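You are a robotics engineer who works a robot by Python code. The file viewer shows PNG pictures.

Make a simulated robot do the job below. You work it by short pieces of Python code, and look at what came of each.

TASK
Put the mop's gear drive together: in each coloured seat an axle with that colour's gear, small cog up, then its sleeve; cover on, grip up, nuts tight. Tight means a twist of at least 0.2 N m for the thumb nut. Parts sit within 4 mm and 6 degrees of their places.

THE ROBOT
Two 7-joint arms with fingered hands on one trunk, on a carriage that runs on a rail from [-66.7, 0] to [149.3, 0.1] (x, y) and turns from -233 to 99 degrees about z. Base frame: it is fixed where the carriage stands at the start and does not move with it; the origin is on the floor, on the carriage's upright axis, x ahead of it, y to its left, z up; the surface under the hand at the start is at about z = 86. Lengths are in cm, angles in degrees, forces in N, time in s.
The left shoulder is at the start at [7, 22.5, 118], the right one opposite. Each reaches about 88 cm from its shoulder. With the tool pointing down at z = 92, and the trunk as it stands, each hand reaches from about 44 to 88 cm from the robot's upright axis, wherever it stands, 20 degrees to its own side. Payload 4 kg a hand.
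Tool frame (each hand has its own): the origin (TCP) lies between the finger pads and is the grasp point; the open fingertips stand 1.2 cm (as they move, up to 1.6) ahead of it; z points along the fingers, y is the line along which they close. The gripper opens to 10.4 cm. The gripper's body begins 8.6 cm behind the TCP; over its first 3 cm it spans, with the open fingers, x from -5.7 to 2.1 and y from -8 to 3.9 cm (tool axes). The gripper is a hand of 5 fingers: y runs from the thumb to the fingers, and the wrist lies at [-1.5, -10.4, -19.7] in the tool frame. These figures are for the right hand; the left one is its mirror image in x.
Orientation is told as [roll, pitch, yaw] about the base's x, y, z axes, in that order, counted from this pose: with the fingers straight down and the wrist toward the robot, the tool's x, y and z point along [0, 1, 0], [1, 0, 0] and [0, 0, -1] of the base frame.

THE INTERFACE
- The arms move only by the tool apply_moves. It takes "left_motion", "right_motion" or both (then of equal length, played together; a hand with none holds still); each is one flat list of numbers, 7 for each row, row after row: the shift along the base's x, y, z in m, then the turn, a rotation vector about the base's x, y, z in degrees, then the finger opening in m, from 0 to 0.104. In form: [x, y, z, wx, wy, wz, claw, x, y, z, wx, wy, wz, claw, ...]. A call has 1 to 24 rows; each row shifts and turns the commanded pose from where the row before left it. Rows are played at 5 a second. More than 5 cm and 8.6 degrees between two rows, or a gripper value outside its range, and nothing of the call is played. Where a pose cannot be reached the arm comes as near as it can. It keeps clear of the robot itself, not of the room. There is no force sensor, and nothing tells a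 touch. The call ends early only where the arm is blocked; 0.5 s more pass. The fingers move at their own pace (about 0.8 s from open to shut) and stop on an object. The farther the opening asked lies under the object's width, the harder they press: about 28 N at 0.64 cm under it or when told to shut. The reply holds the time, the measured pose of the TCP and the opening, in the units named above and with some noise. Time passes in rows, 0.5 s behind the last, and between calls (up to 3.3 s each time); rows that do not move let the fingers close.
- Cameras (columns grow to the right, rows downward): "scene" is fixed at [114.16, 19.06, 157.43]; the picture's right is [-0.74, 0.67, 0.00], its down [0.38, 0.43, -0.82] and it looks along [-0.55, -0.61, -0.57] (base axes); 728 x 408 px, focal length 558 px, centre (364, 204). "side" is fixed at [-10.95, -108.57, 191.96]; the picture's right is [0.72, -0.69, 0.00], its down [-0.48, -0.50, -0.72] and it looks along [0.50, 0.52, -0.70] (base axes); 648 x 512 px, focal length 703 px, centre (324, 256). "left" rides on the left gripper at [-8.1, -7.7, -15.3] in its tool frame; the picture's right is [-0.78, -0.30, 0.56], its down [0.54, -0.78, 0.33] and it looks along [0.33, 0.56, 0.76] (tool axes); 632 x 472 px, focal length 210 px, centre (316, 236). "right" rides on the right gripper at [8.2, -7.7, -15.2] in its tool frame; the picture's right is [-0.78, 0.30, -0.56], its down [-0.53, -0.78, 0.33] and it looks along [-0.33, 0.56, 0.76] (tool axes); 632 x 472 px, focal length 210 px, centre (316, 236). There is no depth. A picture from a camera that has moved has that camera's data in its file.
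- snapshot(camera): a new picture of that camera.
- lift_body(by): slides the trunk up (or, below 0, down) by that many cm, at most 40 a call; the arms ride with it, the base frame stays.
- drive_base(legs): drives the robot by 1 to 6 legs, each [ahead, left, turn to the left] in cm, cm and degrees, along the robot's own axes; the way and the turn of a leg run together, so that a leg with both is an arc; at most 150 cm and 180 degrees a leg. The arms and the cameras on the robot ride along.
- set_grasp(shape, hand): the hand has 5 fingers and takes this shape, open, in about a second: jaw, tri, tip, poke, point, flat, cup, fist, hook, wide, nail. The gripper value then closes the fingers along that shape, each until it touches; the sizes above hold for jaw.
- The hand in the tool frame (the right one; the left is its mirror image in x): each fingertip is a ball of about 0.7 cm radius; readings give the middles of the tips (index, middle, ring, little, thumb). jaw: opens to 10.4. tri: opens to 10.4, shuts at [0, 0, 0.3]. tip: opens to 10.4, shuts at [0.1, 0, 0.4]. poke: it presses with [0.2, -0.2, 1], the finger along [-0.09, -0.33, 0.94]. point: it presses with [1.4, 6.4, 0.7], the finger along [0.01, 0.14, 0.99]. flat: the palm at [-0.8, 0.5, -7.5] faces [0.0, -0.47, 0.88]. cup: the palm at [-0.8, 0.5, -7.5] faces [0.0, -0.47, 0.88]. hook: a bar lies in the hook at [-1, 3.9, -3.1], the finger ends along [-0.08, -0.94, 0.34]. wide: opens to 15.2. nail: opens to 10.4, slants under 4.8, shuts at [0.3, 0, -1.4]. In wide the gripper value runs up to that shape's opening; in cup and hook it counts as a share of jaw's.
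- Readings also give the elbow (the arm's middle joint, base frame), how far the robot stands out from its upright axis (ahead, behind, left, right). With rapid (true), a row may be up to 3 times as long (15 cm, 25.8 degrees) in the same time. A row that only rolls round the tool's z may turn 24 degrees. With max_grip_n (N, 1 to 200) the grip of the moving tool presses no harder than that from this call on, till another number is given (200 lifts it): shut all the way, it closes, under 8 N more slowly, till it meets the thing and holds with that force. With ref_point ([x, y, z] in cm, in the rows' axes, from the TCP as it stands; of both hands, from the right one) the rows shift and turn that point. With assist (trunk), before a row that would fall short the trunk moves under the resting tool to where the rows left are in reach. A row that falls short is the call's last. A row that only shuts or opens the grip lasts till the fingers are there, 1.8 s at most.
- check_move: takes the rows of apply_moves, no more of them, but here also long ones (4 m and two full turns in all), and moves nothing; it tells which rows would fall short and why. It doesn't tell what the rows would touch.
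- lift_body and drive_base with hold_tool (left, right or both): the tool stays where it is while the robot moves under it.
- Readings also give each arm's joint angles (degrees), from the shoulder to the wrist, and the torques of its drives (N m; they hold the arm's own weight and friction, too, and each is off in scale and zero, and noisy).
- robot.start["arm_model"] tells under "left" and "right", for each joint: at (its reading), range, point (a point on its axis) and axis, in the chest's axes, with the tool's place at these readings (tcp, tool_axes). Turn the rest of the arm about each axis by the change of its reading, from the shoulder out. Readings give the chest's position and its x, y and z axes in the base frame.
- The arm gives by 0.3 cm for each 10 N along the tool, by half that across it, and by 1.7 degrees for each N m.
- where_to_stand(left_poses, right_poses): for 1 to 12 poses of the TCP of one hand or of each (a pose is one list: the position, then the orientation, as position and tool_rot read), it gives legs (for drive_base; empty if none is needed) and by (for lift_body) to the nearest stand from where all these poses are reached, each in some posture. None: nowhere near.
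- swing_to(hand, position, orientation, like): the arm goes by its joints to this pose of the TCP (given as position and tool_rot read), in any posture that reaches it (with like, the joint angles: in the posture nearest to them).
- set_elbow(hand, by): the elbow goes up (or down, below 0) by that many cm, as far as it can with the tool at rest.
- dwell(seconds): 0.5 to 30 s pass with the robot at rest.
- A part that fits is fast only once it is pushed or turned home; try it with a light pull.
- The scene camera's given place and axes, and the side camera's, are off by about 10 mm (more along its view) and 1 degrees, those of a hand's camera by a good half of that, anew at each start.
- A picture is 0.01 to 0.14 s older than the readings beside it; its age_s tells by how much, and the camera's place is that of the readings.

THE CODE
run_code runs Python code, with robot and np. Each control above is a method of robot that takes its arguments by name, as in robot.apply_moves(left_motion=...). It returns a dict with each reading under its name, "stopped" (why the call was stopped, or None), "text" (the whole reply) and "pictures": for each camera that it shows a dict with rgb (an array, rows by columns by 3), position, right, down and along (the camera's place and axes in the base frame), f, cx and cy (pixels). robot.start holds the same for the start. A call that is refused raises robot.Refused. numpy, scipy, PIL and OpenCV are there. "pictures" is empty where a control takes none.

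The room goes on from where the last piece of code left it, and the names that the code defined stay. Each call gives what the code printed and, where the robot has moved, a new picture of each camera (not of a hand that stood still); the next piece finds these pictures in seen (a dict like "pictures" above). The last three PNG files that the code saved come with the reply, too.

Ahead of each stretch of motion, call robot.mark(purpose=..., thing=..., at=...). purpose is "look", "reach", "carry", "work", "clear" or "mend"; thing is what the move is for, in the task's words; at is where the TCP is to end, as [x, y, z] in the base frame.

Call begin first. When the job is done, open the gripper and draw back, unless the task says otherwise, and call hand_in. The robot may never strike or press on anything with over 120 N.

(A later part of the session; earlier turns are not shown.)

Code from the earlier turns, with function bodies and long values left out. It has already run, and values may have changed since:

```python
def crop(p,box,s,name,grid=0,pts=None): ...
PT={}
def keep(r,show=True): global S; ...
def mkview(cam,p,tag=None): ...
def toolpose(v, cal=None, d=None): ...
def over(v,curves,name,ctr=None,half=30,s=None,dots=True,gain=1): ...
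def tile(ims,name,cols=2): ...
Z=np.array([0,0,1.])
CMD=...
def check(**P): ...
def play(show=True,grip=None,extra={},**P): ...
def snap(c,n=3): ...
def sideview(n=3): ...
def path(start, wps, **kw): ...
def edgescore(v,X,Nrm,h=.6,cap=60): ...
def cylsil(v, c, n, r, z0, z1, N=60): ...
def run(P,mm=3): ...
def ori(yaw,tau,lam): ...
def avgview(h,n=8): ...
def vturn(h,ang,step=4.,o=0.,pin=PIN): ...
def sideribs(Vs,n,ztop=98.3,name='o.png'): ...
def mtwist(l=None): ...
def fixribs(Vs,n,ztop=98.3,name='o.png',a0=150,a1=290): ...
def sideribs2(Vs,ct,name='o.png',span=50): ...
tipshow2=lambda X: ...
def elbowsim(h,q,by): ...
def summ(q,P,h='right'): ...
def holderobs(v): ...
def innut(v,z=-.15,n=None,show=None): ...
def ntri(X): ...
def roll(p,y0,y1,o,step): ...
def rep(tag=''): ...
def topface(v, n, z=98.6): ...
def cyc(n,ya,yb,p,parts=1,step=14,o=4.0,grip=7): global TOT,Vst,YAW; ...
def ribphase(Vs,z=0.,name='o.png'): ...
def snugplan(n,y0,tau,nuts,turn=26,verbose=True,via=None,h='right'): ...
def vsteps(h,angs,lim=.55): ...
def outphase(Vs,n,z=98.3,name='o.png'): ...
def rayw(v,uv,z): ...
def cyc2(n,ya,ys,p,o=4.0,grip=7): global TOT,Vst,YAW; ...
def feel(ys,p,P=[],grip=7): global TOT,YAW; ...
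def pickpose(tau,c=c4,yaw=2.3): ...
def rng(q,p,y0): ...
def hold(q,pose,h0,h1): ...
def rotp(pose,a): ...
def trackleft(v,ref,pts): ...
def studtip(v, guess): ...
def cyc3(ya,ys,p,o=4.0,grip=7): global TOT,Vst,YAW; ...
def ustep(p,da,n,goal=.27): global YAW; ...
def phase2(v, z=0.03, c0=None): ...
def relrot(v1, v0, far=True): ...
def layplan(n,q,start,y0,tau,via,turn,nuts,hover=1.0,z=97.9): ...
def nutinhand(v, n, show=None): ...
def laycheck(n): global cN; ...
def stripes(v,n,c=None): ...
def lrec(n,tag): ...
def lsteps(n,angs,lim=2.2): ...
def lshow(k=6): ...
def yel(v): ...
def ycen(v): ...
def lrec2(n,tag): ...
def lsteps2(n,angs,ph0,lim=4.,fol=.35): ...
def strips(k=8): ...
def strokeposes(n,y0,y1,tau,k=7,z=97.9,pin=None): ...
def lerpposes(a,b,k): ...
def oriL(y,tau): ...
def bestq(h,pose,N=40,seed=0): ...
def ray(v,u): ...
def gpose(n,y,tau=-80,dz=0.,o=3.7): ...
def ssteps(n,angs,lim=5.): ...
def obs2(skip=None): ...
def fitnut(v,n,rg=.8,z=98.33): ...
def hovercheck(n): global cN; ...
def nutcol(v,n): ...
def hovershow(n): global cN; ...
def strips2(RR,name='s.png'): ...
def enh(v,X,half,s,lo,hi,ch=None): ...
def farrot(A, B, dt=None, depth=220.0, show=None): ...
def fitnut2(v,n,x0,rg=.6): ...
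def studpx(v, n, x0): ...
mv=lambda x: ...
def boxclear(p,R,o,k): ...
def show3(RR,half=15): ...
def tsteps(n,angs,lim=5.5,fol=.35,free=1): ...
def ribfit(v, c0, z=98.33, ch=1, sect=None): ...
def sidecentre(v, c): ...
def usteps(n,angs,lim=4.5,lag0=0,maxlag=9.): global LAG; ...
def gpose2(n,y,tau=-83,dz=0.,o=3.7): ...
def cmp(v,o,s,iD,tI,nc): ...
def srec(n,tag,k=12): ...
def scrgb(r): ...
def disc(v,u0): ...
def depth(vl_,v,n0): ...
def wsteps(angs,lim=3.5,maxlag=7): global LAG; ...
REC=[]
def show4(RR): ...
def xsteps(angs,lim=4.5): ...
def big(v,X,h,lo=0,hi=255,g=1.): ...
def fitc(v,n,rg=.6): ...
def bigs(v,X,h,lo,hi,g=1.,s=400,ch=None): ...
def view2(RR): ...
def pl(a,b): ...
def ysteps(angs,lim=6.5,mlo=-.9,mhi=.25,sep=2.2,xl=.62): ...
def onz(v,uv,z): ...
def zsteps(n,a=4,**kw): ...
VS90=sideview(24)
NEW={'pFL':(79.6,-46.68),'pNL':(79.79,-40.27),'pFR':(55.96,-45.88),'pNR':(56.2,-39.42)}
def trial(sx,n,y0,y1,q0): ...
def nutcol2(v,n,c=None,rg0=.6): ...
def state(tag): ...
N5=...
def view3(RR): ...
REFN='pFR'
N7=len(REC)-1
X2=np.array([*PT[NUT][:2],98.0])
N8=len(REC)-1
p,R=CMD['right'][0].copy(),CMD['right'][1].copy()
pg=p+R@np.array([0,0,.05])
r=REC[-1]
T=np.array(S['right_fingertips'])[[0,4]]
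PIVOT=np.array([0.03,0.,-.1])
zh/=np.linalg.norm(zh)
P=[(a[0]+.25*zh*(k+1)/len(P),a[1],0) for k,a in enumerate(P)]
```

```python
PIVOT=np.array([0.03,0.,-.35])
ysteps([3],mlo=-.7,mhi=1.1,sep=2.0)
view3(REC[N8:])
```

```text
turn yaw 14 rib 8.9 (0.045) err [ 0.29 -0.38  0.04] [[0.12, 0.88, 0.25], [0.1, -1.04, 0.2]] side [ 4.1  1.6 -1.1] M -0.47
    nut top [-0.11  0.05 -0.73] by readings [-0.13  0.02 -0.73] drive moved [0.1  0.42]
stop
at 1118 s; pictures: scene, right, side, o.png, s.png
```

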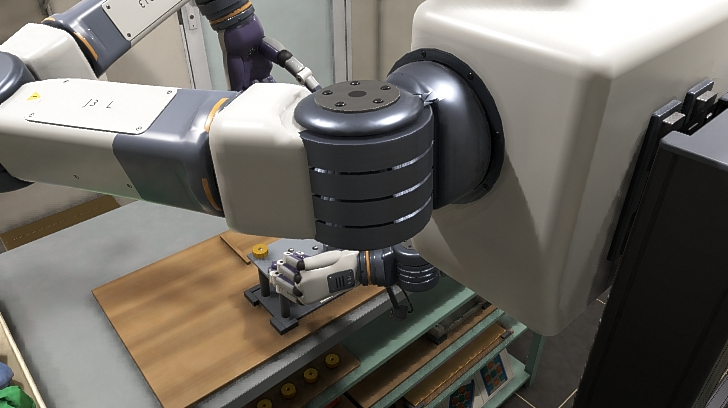

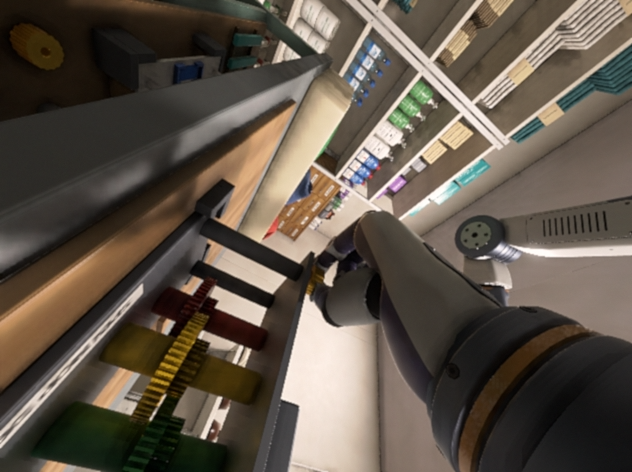

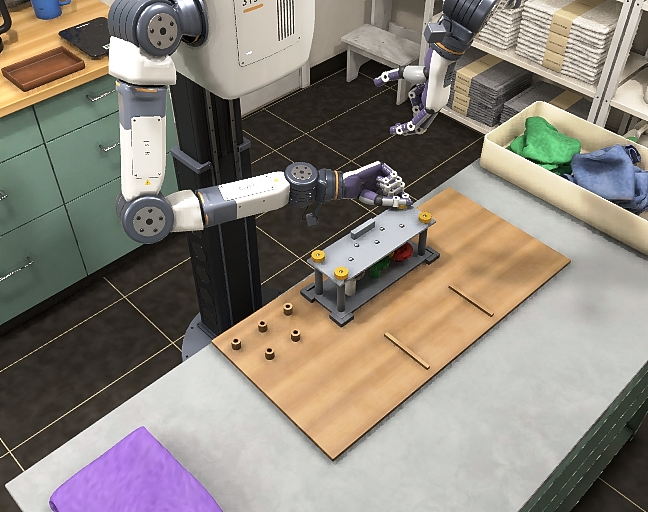

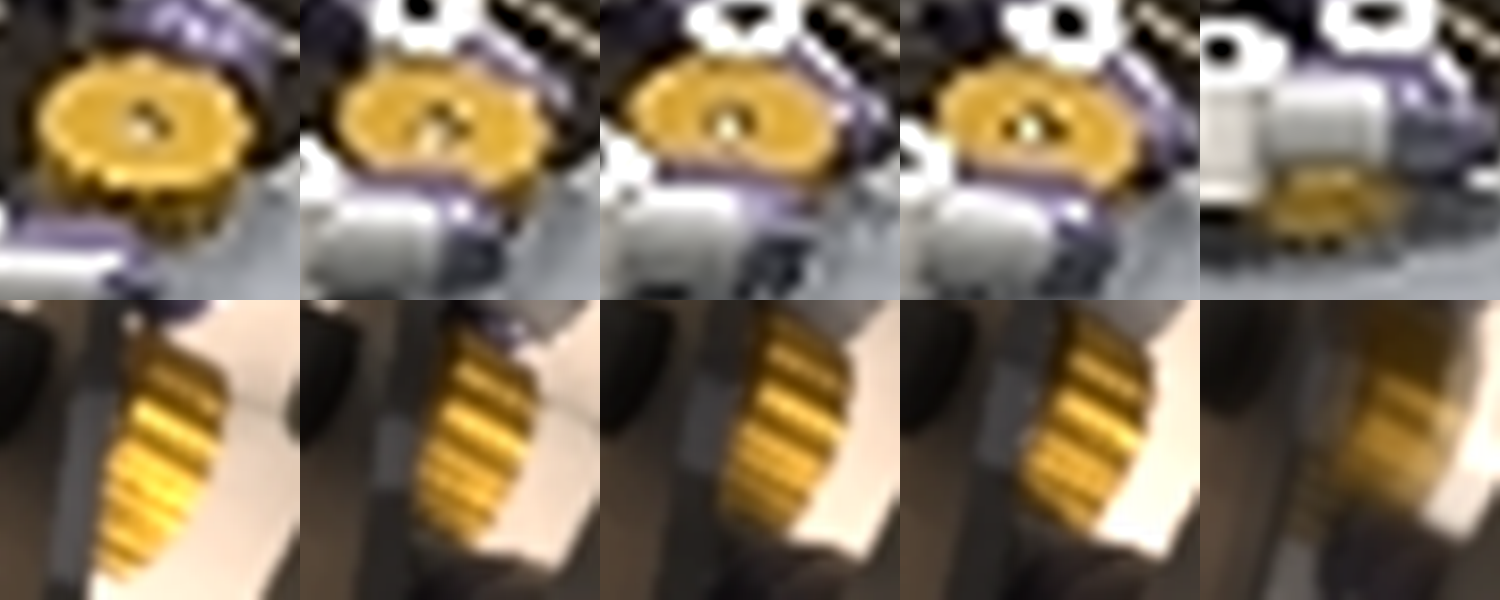

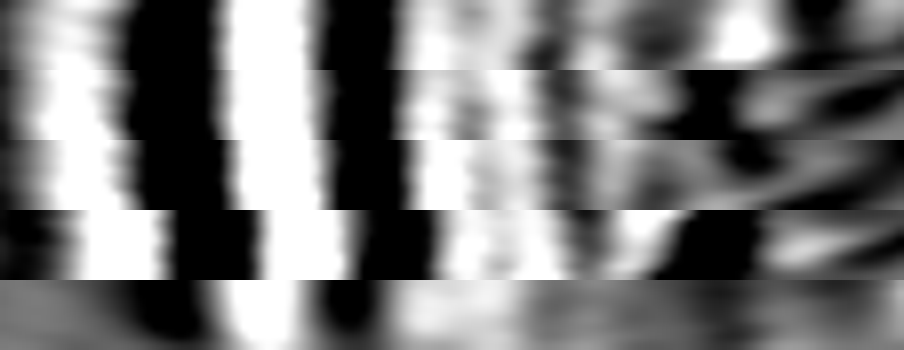

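```python
robot.mark(purpose="mend",thing="thumb nut",at=[79.9,-40.2,99.4])
p,R=CMD['right'][0].copy(),CMD['right'][1].copy()
zh=R[:,2]*[1,1,0];zh/=np.linalg.norm(zh)
P=[(p+[0,0,.6],R,3.3),(p+[0,0,1.3]-.15*zh,R,3.3),(p+[0,0,1.6]-.3*zh,R,3.3),(p+[0,0,1.6]-.3*zh,R,3.3)]
play(right=P,show=True);state('above');N9=len(REC)-1
print({n:fitc(REC[-1]['vs'],n,.48)[:2].round(2).tolist() for n in NEW})
r=REC[-1];c=r['v']['tp']+r['v']['tR']@r['top'];X,U,near=cylsil(r['v'],c,Z,1.25,0,-1.2,N=40)
tile([over(r['v'],[X],None,half=30,s=8,gain=1.6),bigs(r['vs'],X2,20,0,255,s=480)],'o.png',cols=2);strips2([REC[N8],REC[N8+3],r])
```

```text
t 1119.3 right pos [ 79.89 -40.21  99.47] err [ 0.36  0.05 -0.03] rot [-83.2, 0.0, 13.4] rerr [-0.19 -0.05 -0.1 ] open 3.06 
  tips [[-0.03, 2.39, 0.39], [-1.0, -0.42, -4.74], [-2.47, -0.75, -5.61], [-3.64, -0.77, -6.17], [0.03, -2.43, 0.21]] 
  q [11.1, 23.1, -72.3, 108.3, -59.9, -23.0, -7.4] tau [6.38, -2.66, 1.34, 7.04, -0.14, 0.2, 0.19]
above yaw 14 rib 12.7 (0.071) err [ 0.36  0.05 -0.03] [[-0.03, 2.39, 0.39], [0.03, -2.43, 0.21]] side [-0.9 -0.1  0.1] M 0.05
    nut top [ 1.16 -0.08  0.32] by readings [0.97 0.04 0.18] drive moved [-0.1  0. ]
{'pFL': [79.54, -46.56], 'pNL': [79.85, -40.16], 'pFR': [55.94, -45.86], 'pNR': [56.16, -39.4]}
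at 1119 s; pictures: scene, right, side, o.png, s.png
```

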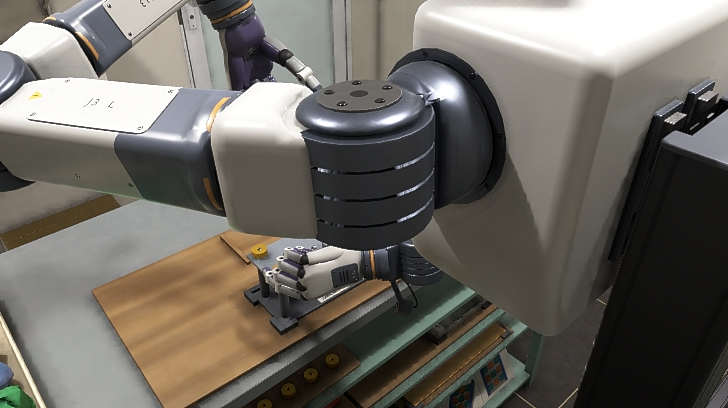

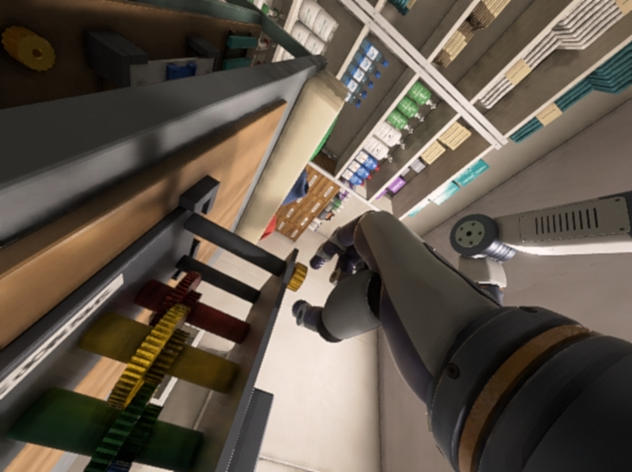

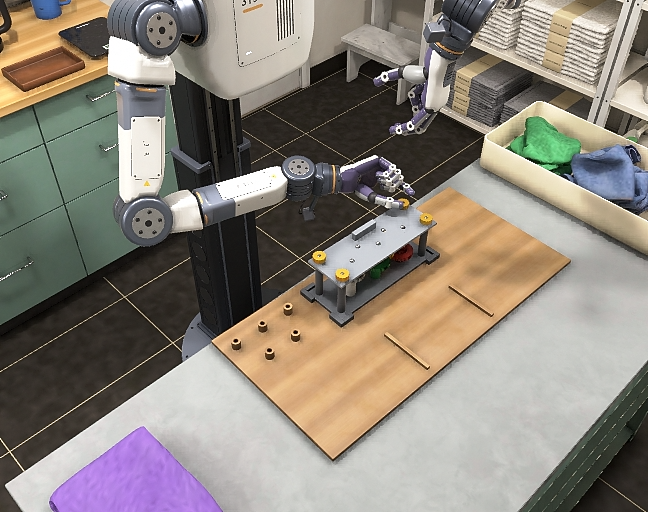

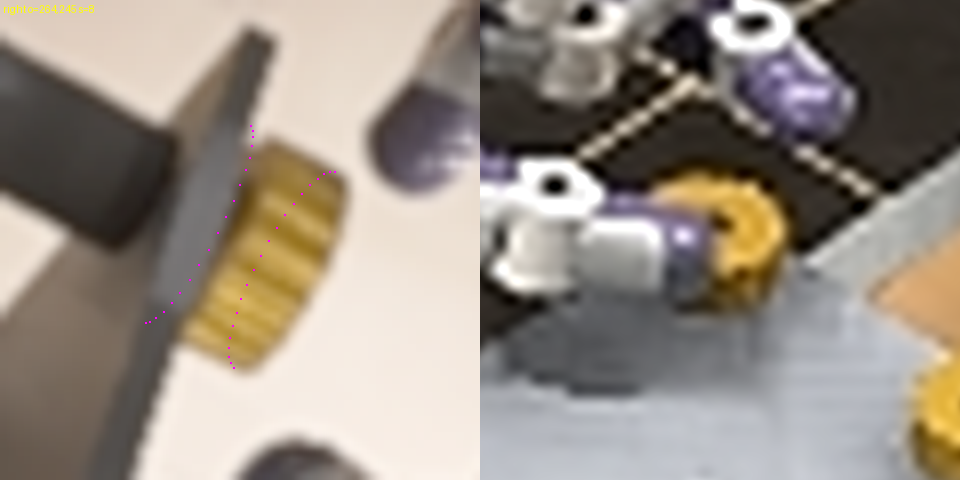

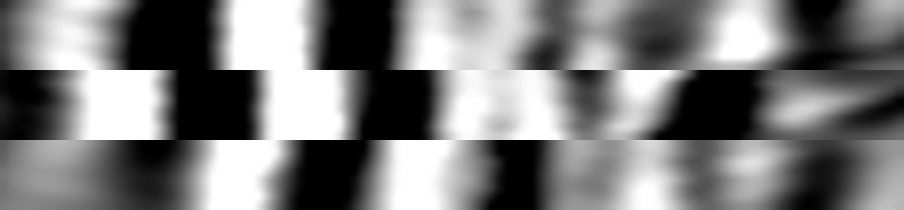

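```python
robot.mark(purpose="mend",thing="thumb nut",at=[79.85,-40.1,97.8])
SREF2=fitc(REC[-1]['vs'],REFN,.48)[:2]
r=REC[-1];p,R=CMD['right'][0].copy(),CMD['right'][1].copy()
c=p+R@r['top'];R4=ori(6.5,-83,0);TOP=np.array([-.5,-.03,.2]);pg=c-R4@TOP;print(c,pg)
W=[(np.array([pg[0],pg[1],98.9]),R4,None),(pg,R4,None)]
P=path(CMD['right'],W,vmax=.8,wmax=4.5,acc=.4,rnd=.3)
if run(P):
    state('open');N10=len(REC)-1;r=REC[-1]
    view3([REC[N5],REC[N7],REC[N7+1],r])
```

```text
[ 79.5  -40.45  98.31] [ 79.5  -40.19  97.84]
5 [  6.  19. -70. 104. -68. -27.  -4.] marg 36.1 j2 22 clear 9.7 every row is in reach
t 1120.6 right pos [ 79.75 -40.18  97.7 ] err [ 0.25  0.01 -0.14] rot [-83.1, -0.1, 6.5] rerr [-0.09 -0.11 -0.  ] open 3.01 
  tips [[0.01, 2.33, 0.37], [-1.0, -0.42, -4.74], [-2.57, -0.69, -5.58], [-3.76, -0.79, -6.2], [0.03, -2.43, 0.21]] 
  q [5.5, 18.6, -69.7, 104.5, -68.9, -27.2, -3.8] tau [5.62, -3.97, 0.79, 7.6, -0.11, 0.17, 0.16]
open yaw 7 rib 16.6 (0.091) err [ 0.25  0.01 -0.14] [[0.01, 2.33, 0.37], [0.03, -2.43, 0.21]] side [ 0.2  0.2 -0.1] M -0.04
    nut top [-0.56 -0.08  0.29] by readings [-0.7   0.06  0.15] drive moved [0. 0.]
at 1121 s; pictures: scene, right, side, o.png, s.png
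```

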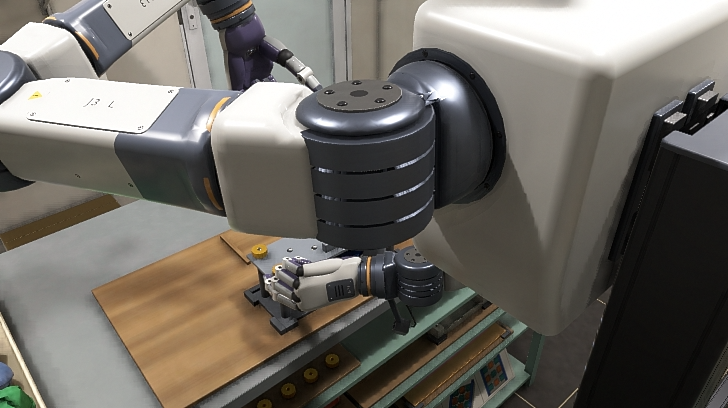

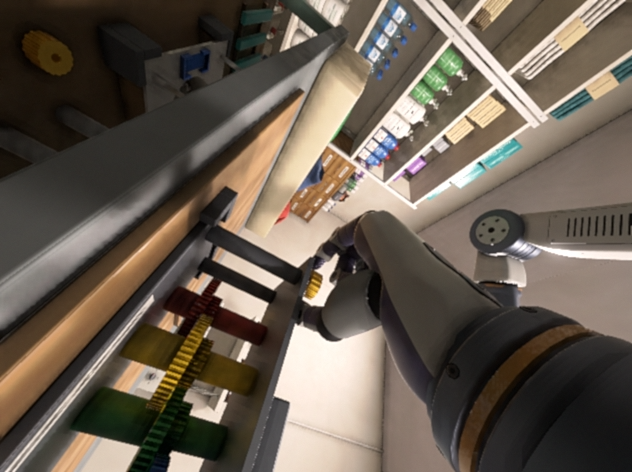

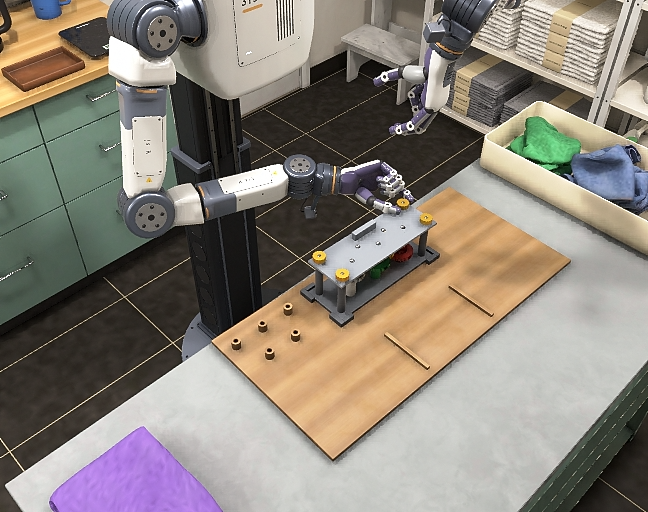

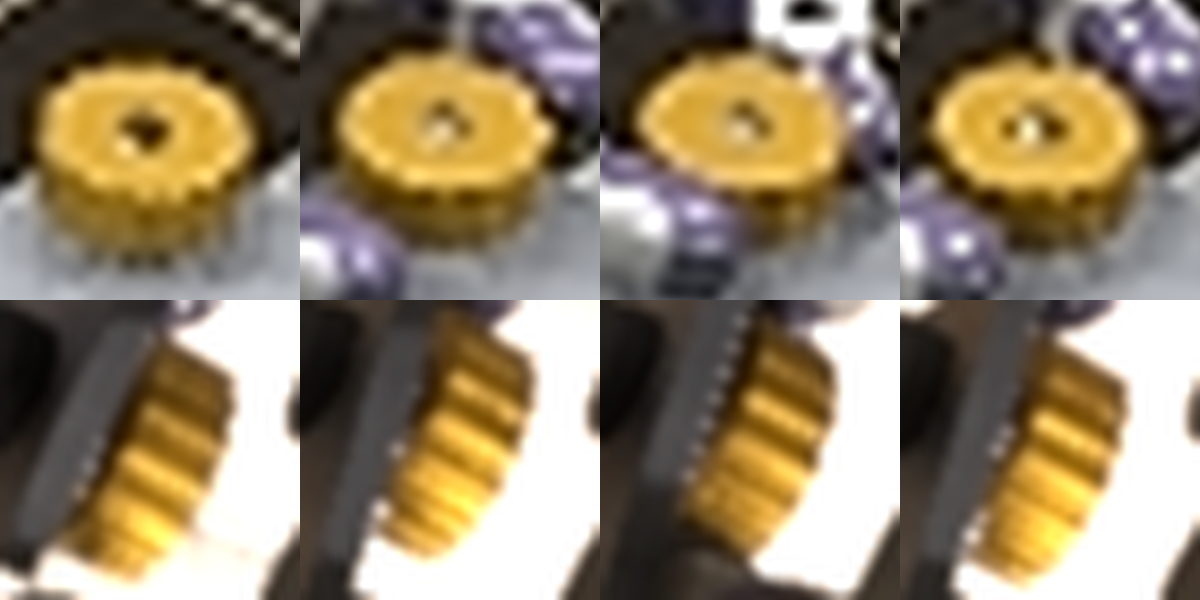

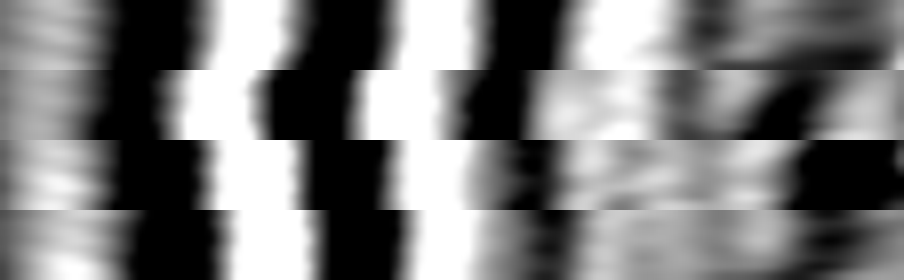

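```python
robot.mark(purpose="work",thing="thumb nut",at=[79.8,-40.2,97.8])
p,R=CMD['right'][0].copy(),CMD['right'][1].copy()
pg=p+R@np.array([0,-.03,.06]);pg[2]=p[2]+.04
play(right=[(pg,R,0),(pg,R,0)],grip=15,show=False);state('15 N')
view3(REC[N10:])
```

```text
15 N yaw 7 rib 1.1 (0.079) err [ 0.29 -0.25  0.04] [[0.15, 1.17, 0.42], [-0.02, -1.18, 0.2]] side [ 0.6  1.3 -0.7] M -0.34
    nut top [-0.48  0.1  -0.16] by readings [-0.63  0.13 -0.26] drive moved [0.02 0.1 ]
at 1122 s; pictures: scene, right, side, o.png, s.png
```

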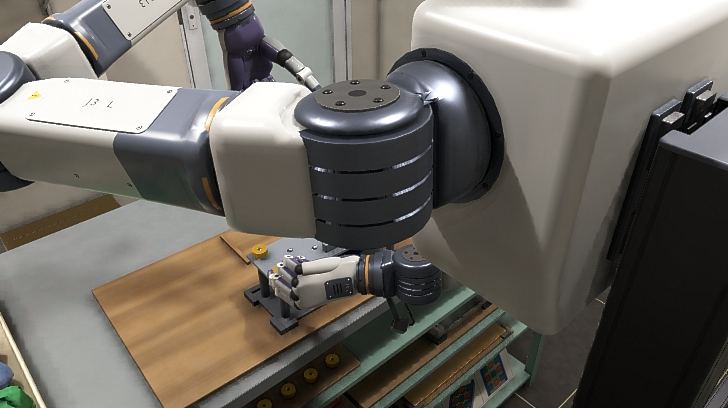

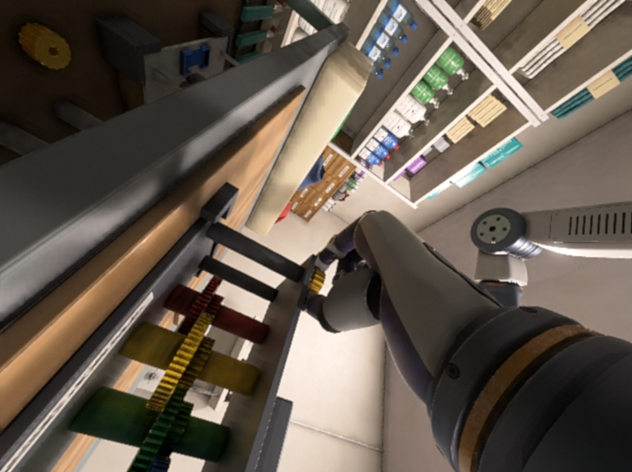

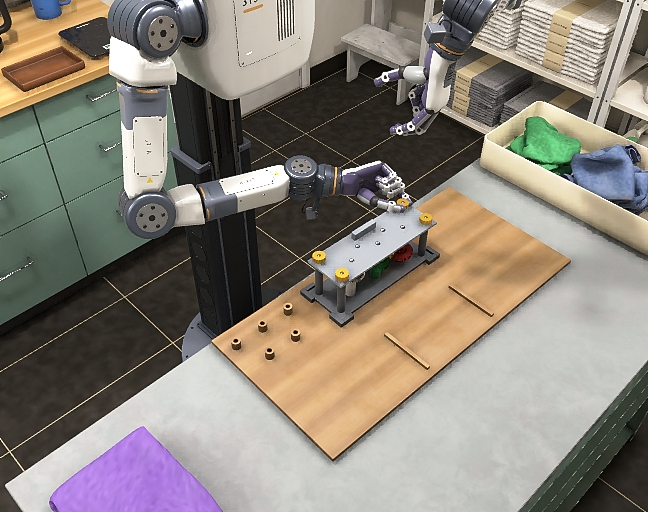

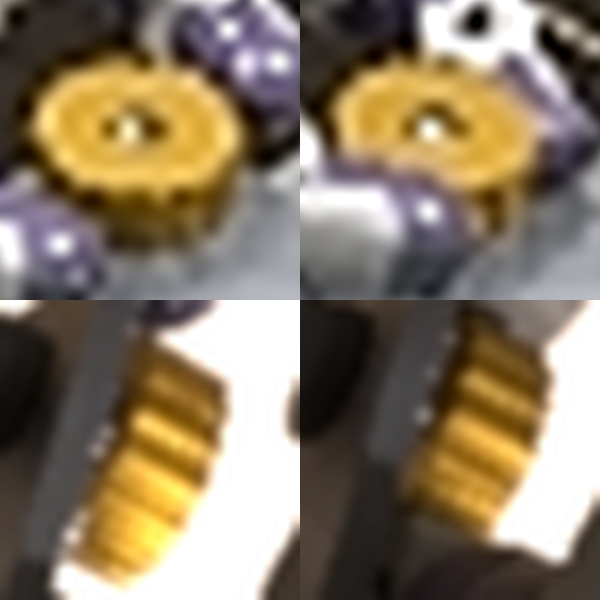

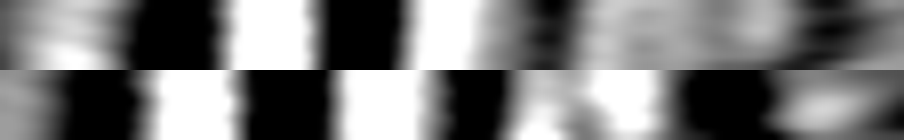

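```python
PIVOT=np.array([0.03,0.03,0.1])
def psi(r): return (r['ph']+r['yaw']+11.25)%22.5-11.25
def wsteps(n,a=3,pmin=-3,**kw):
    for k in range(n):
        if not ysteps([a],**kw): return
        print('    psi %.1f'%psi(REC[-1]))
        if psi(REC[-1])<pmin: print('lag');return
def ysteps(angs,lim=6.5,mlo=-.9,mhi=.25,sep=2.1,xl=.62,mv=.3):
    for a in angs:
        P=vturn('right',a,step=2.1,pin=PIVOT)
        if not check(right=P).startswith('every row'): print('out of reach');return False
        play(right=P,show=False);f=state('turn');T=np.array(S['right_fingertips'])[[0,4]];r=REC[-1]
        if np.linalg.norm(f)>lim or T[0,1]-T[1,1]<sep or np.abs(T[:,0]).max()>xl or np.linalg.norm(r['mv'])>mv or not mlo<r['M']<mhi: print('stop');return False
    return True
wsteps(4,a=3.5,mhi=.8)
view3(REC[-6:])
```

```text
turn yaw 3 rib 15.2 (0.018) err [ 0.38 -0.53  0.22] [[0.23, 0.61, 0.24], [0.09, -0.74, 0.27]] side [ 5.5  1.6 -1.2] M -0.49
    nut top [-0.38  0.48 -0.7 ] by readings [-0.17  0.13 -0.43] drive moved [0.14 0.4 ]
stop
at 1125 s; pictures: scene, right, side, o.png, s.png
```

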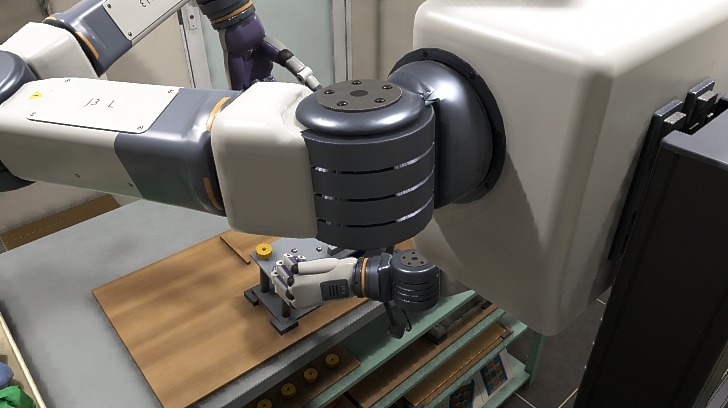

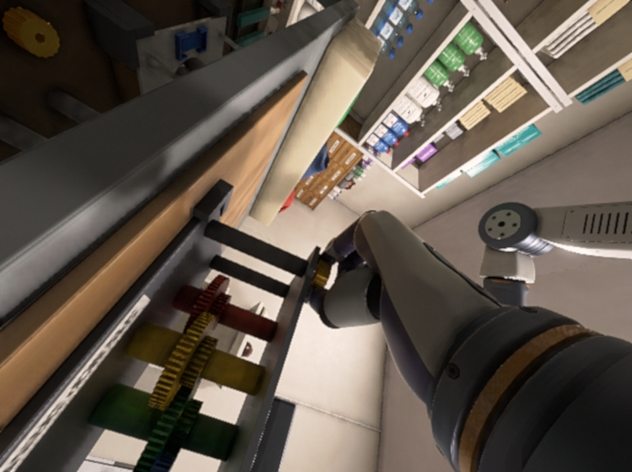

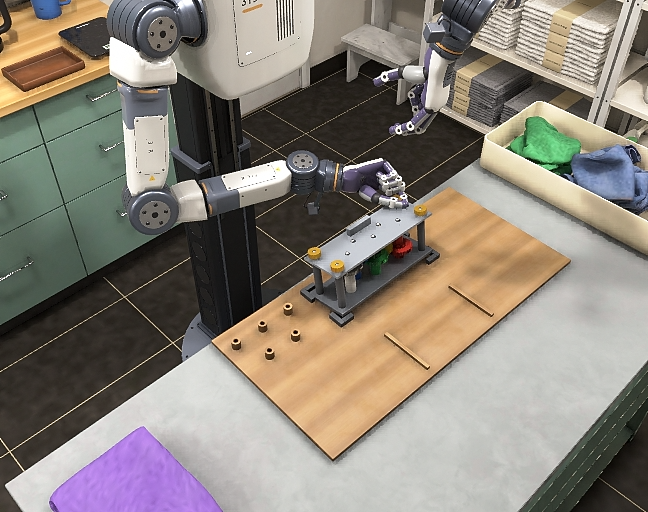

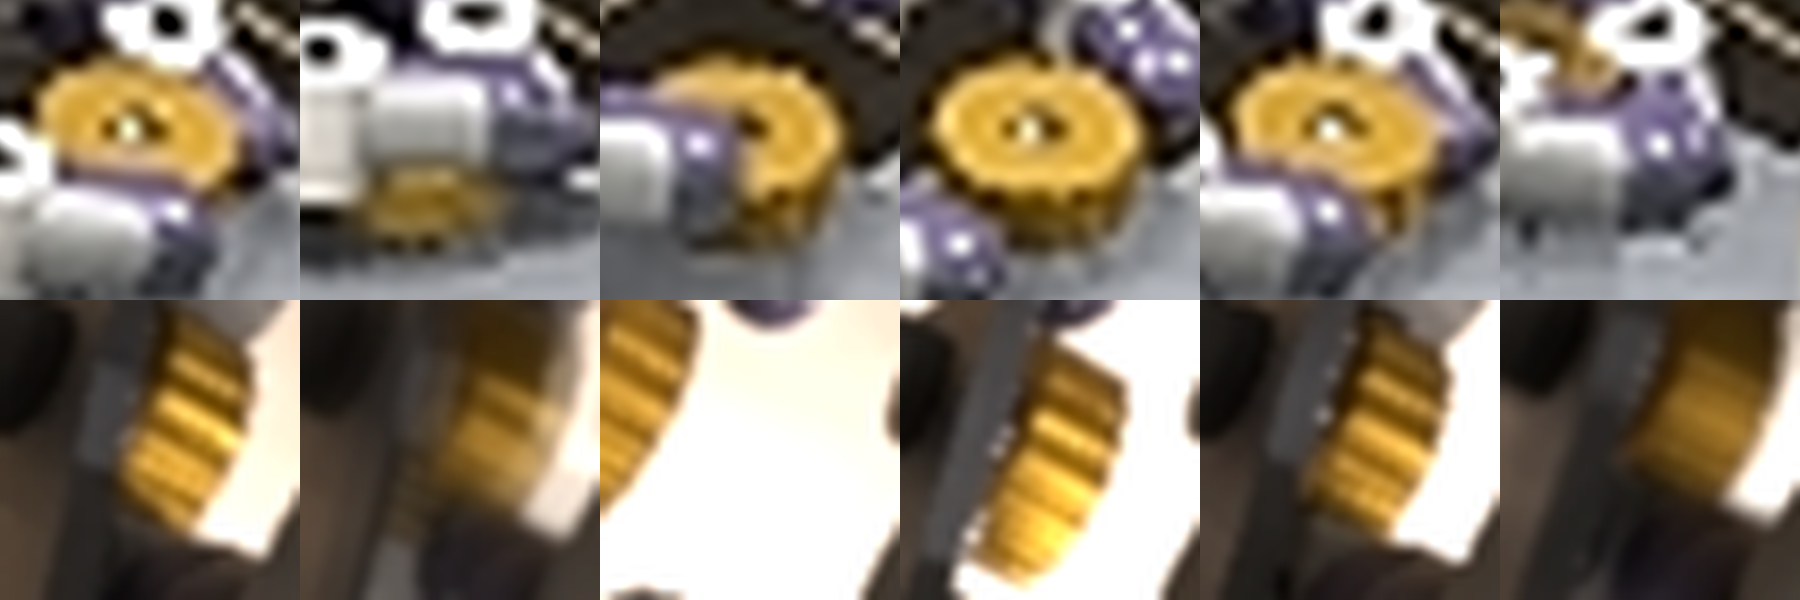

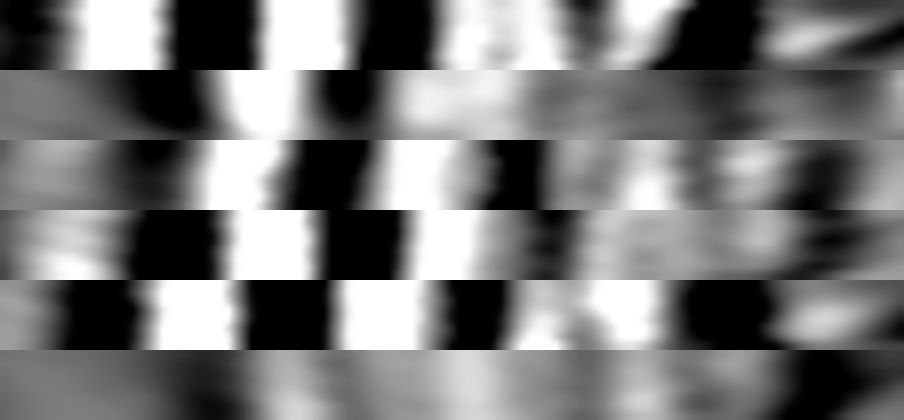

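```python
vs=sideview(12)
def fitc2(v,n,dy0,dz):
    best=None
    for dx in np.arange(-.5,.51,.06):
        for dy in np.arange(dy0-1.,dy0+1.01,.06):
            c=np.array([PT[n][0]+dx,PT[n][1]+dy,98.33+dz]);X,U,near=cylsil(v,c,Z,1.25,0,0,N=64);s=edgescore(v,X,U,h=.7,cap=200).mean()
            if best is None or s>best[0]: best=(s,c)
    return best[1]-PT[n]
for n,dz in (('pFR',.9),('pFL',.9),('pNR',.2)): print(n,fitc2(vs,n,1.3,dz).round(2))
tile([crop(REC[N10]['vs']['rgb'],(290,185,450,335),5,None),crop(vs['rgb'],(290,185,450,335),5,None)],'o.png',cols=2)
```

```text
pFR [0.34 2.04 0.73]
pFL [-0.5   1.62  0.73]
pNR [-0.02  1.56  0.03]
at 1125 s; pictures: o.png
```

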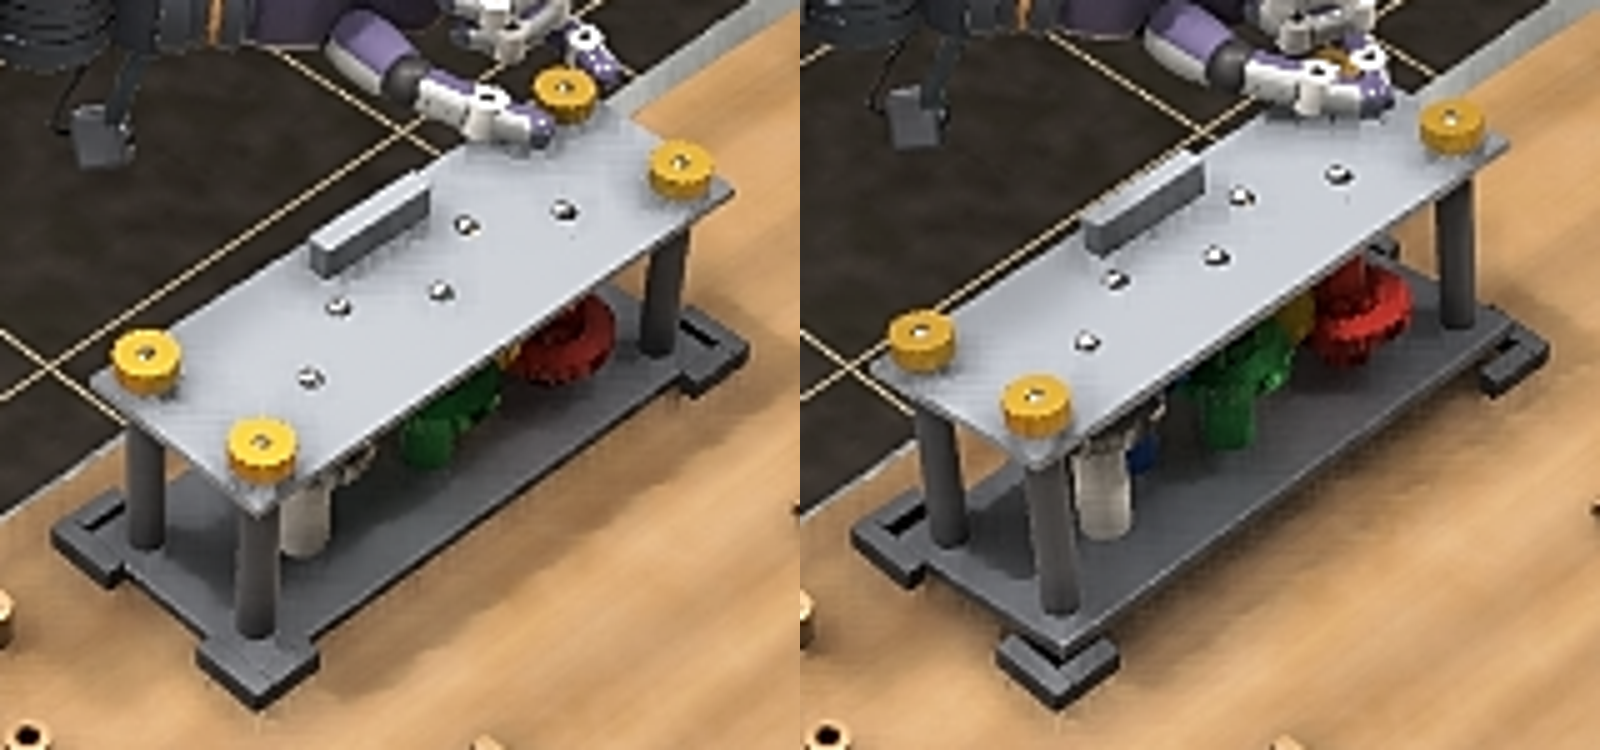

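```python
robot.mark(purpose="mend",thing="gear drive",at=[79.8,-41.9,97.9])
p,R=CMD['right'][0].copy(),CMD['right'][1].copy()
P=[(p+np.array([0.05,-1.75,.05])*s,R,0) for s in (.08,.2,.35,.5,.65,.8,.92,1.)]
play(right=P)
vs=sideview(12)
for n in ('pFR','pFL','pNR'): print(n,(fitc(vs,n,.6)[:2]-NEW[n]).round(2))
tile([crop(REC[N10]['vs']['rgb'],(290,185,450,335),5,None),crop(vs['rgb'],(290,185,450,335),5,None)],'o.png',cols=2)
```

```text
t 1126.6 right pos [ 80.09 -41.51  98.14] err [0.56 0.49 0.21] rot [-83.1, -0.4, 3.1] rerr [-0.08 -0.4   0.1 ] open 0.78 
  tips [[0.25, 0.19, 0.18], [-0.76, -0.15, -5.78], [-2.48, -0.34, -6.53], [-3.7, -0.41, -7.03], [-0.01, -0.38, -0.02]] 
  q [5.7, 16.1, -68.3, 102.8, -68.2, -29.3, -4.7] tau [5.85, -0.86, 1.55, 4.56, 0.07, -0.45, 0.17]
pFR [0.42 0.56]
pFL [ 0.   -0.46]
pNR [-0.06  0.18]
at 1127 s; pictures: scene, right, side, o.png
```

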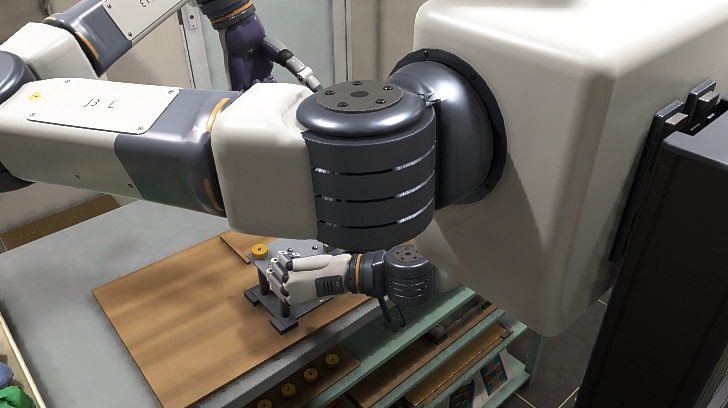

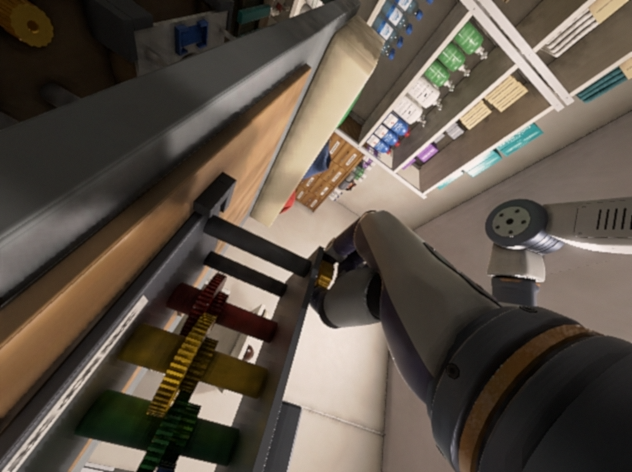

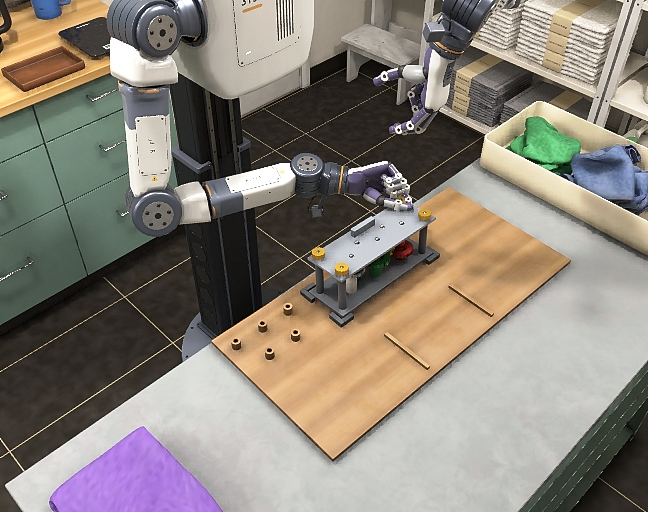

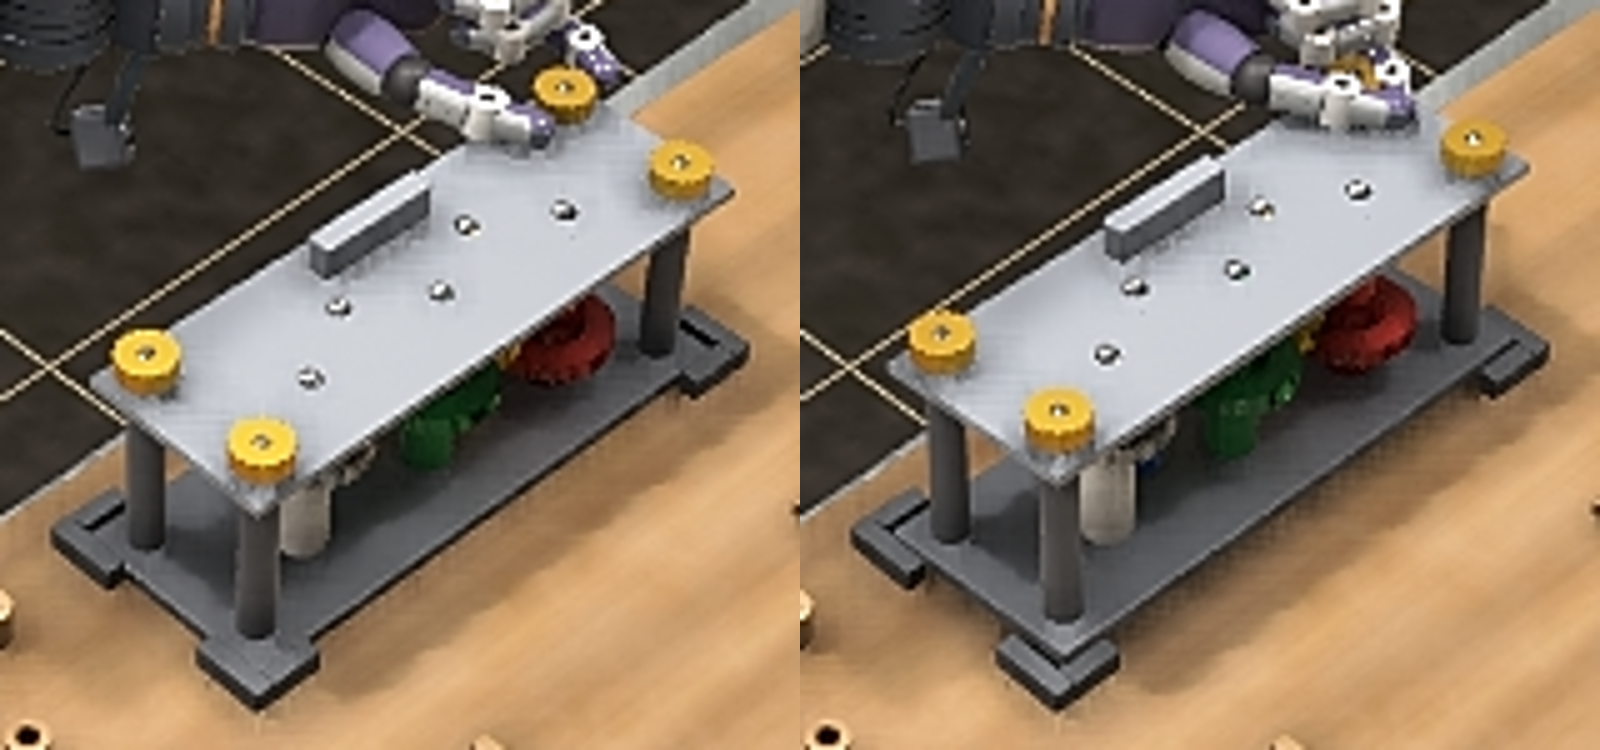

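```python
p,R=CMD['right'][0].copy(),CMD['right'][1].copy()
q_=p+[0,.25,.1]
play(right=[(p+[0,.15,.05],R,0),(q_,R,0),(q_,R,1.2),(q_,R,1.8),(q_,R,2.6),(q_,R,3.3)],grip=4)
vs=sideview(12)
for n in ('pFR','pFL','pNR'): print(n,(fitc(vs,n,.6)[:2]-NEW[n]).round(2))
tile([crop(REC[N10]['vs']['rgb'],(290,185,450,335),5,None),crop(vs['rgb'],(290,185,450,335),5,None)],'o.png',cols=2)
```

```text
t 1129.1 right pos [ 79.93 -41.58  97.94] err [ 0.4   0.17 -0.09] rot [-83.2, 0.0, 2.9] rerr [-0.2  -0.01 -0.1 ] open 3.68 
  tips [[0.07, 2.37, 0.41], [-0.87, -0.34, -4.81], [-2.49, -0.69, -5.6], [-3.55, -0.79, -6.23], [-0.1, -2.98, 0.24]] 
  q [5.5, 16.2, -68.4, 102.9, -68.3, -29.5, -5.0] tau [5.83, -2.84, 0.47, 6.38, 0.1, -0.08, 0.2]
pFR [-0.58 -0.36]
pFL [-0.18  0.56]
pNR [-0.1   0.18]
at 1129 s; pictures: scene, right, side, o.png
```

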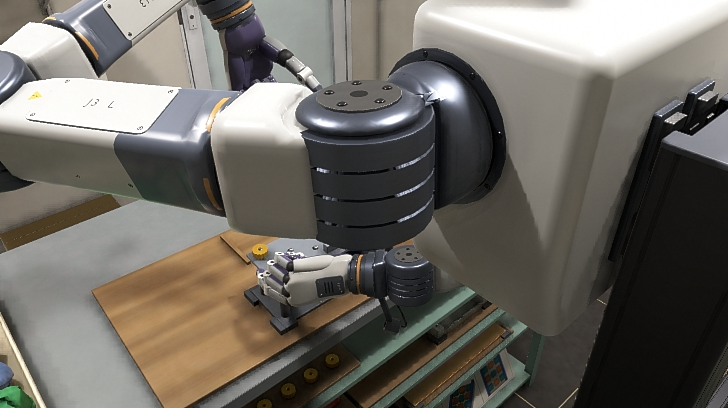

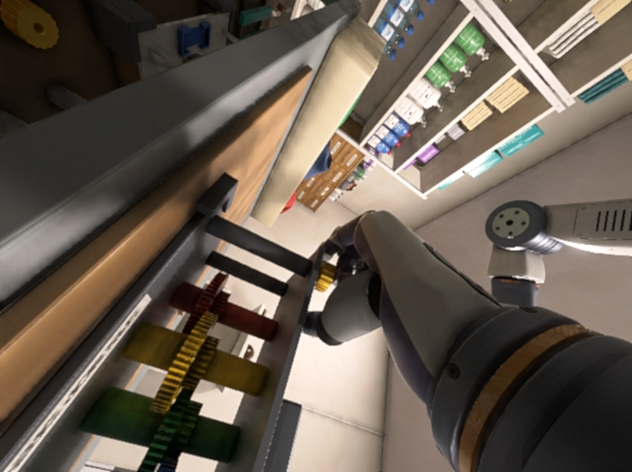

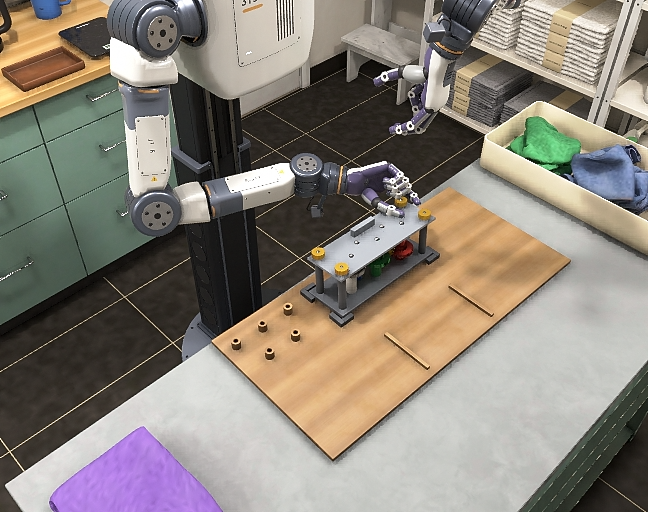

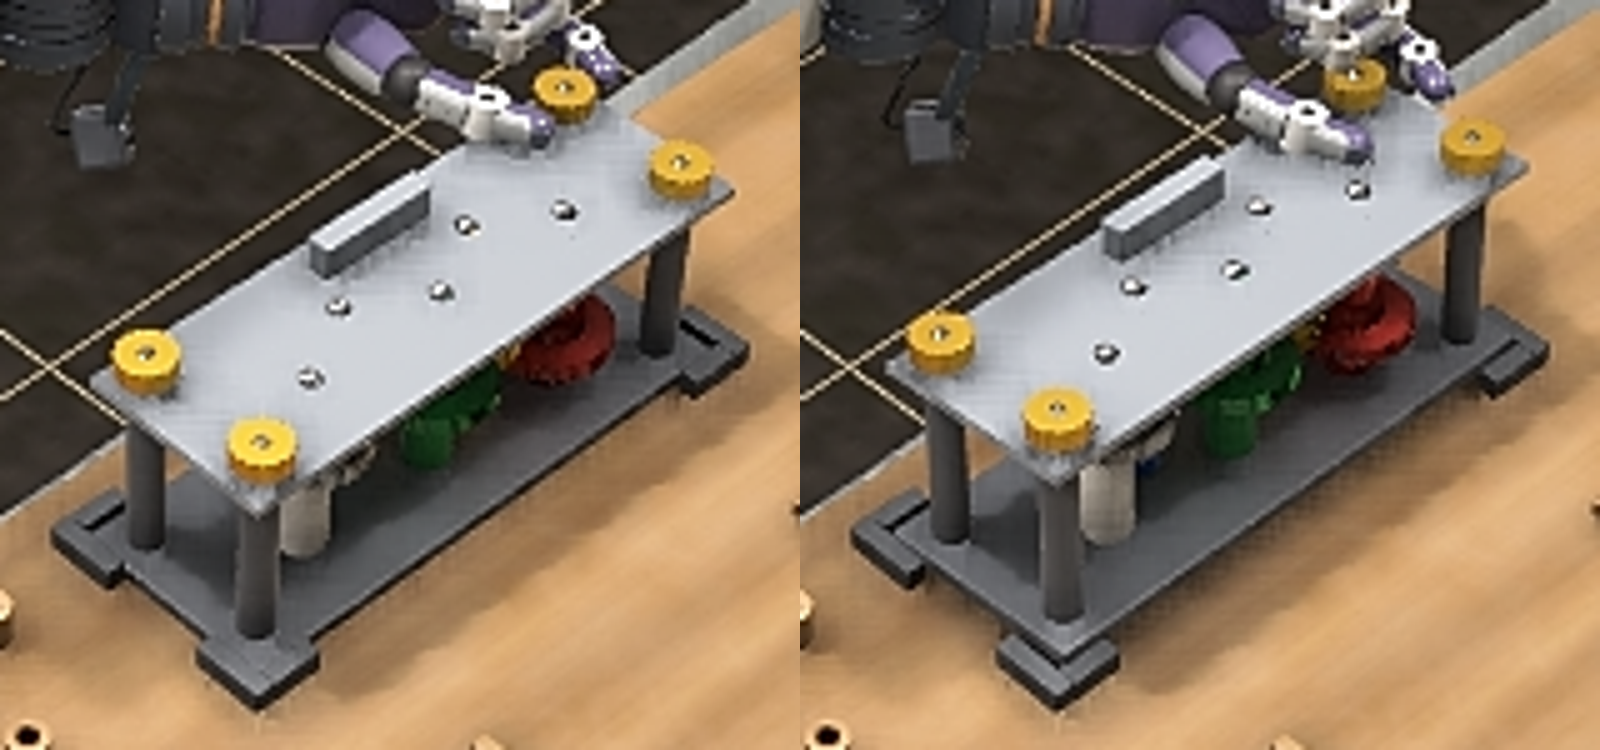

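```python
robot.mark(purpose="mend",thing="gear drive",at=[79.8,-40.5,102])
p,R=CMD['right'][0].copy(),CMD['right'][1].copy()
play(right=path(CMD['right'],[(p+[0,0,2.5],R,None),(p+[0,1.,4.],R,None)],vmax=1.5,acc=.6,rnd=.8))
VT=sideview(24);VC=mkview('scene',snap('scene',12));VRT=avgview('right',10);VRT['tp'],VRT['tR']=toolpose(VRT)
def g(a,gam=.7): return (255*(np.clip(a,0,255)/255.)**gam).astype(np.uint8)
tile([crop(g(VS90['rgb']),(295,280,375,330),10,None),crop(g(VT['rgb']),(295,280,375,330),10,None),crop(g(VS90['rgb']),(385,225,450,275),10,None),crop(g(VT['rgb']),(385,225,450,275),10,None)],'o.png',cols=2)
crop(g(VC['rgb'],.6),(230,225,420,345),7,'p.png')
crop(g(VRT['rgb'],.6),(0,120,330,472),3,'s.png')
```

```text
t 1130.7 right pos [ 79.88 -40.62 101.89] err [ 0.35  0.13 -0.14] rot [-83.1, -0.2, 2.9] rerr [-0.09 -0.2  -0.1 ] open 3.19 
  tips [[0.07, 2.37, 0.41], [-0.87, -0.34, -4.81], [-2.49, -0.69, -5.6], [-3.55, -0.79, -6.23], [0.01, -2.37, 0.25]] 
  q [7.7, 17.6, -71.1, 110.6, -58.4, -35.1, -14.5] tau [6.4, -4.2, 0.49, 7.66, -0.16, 0.21, 0.1]
at 1131 s; pictures: scene, right, side, o.png, p.png, s.png
```

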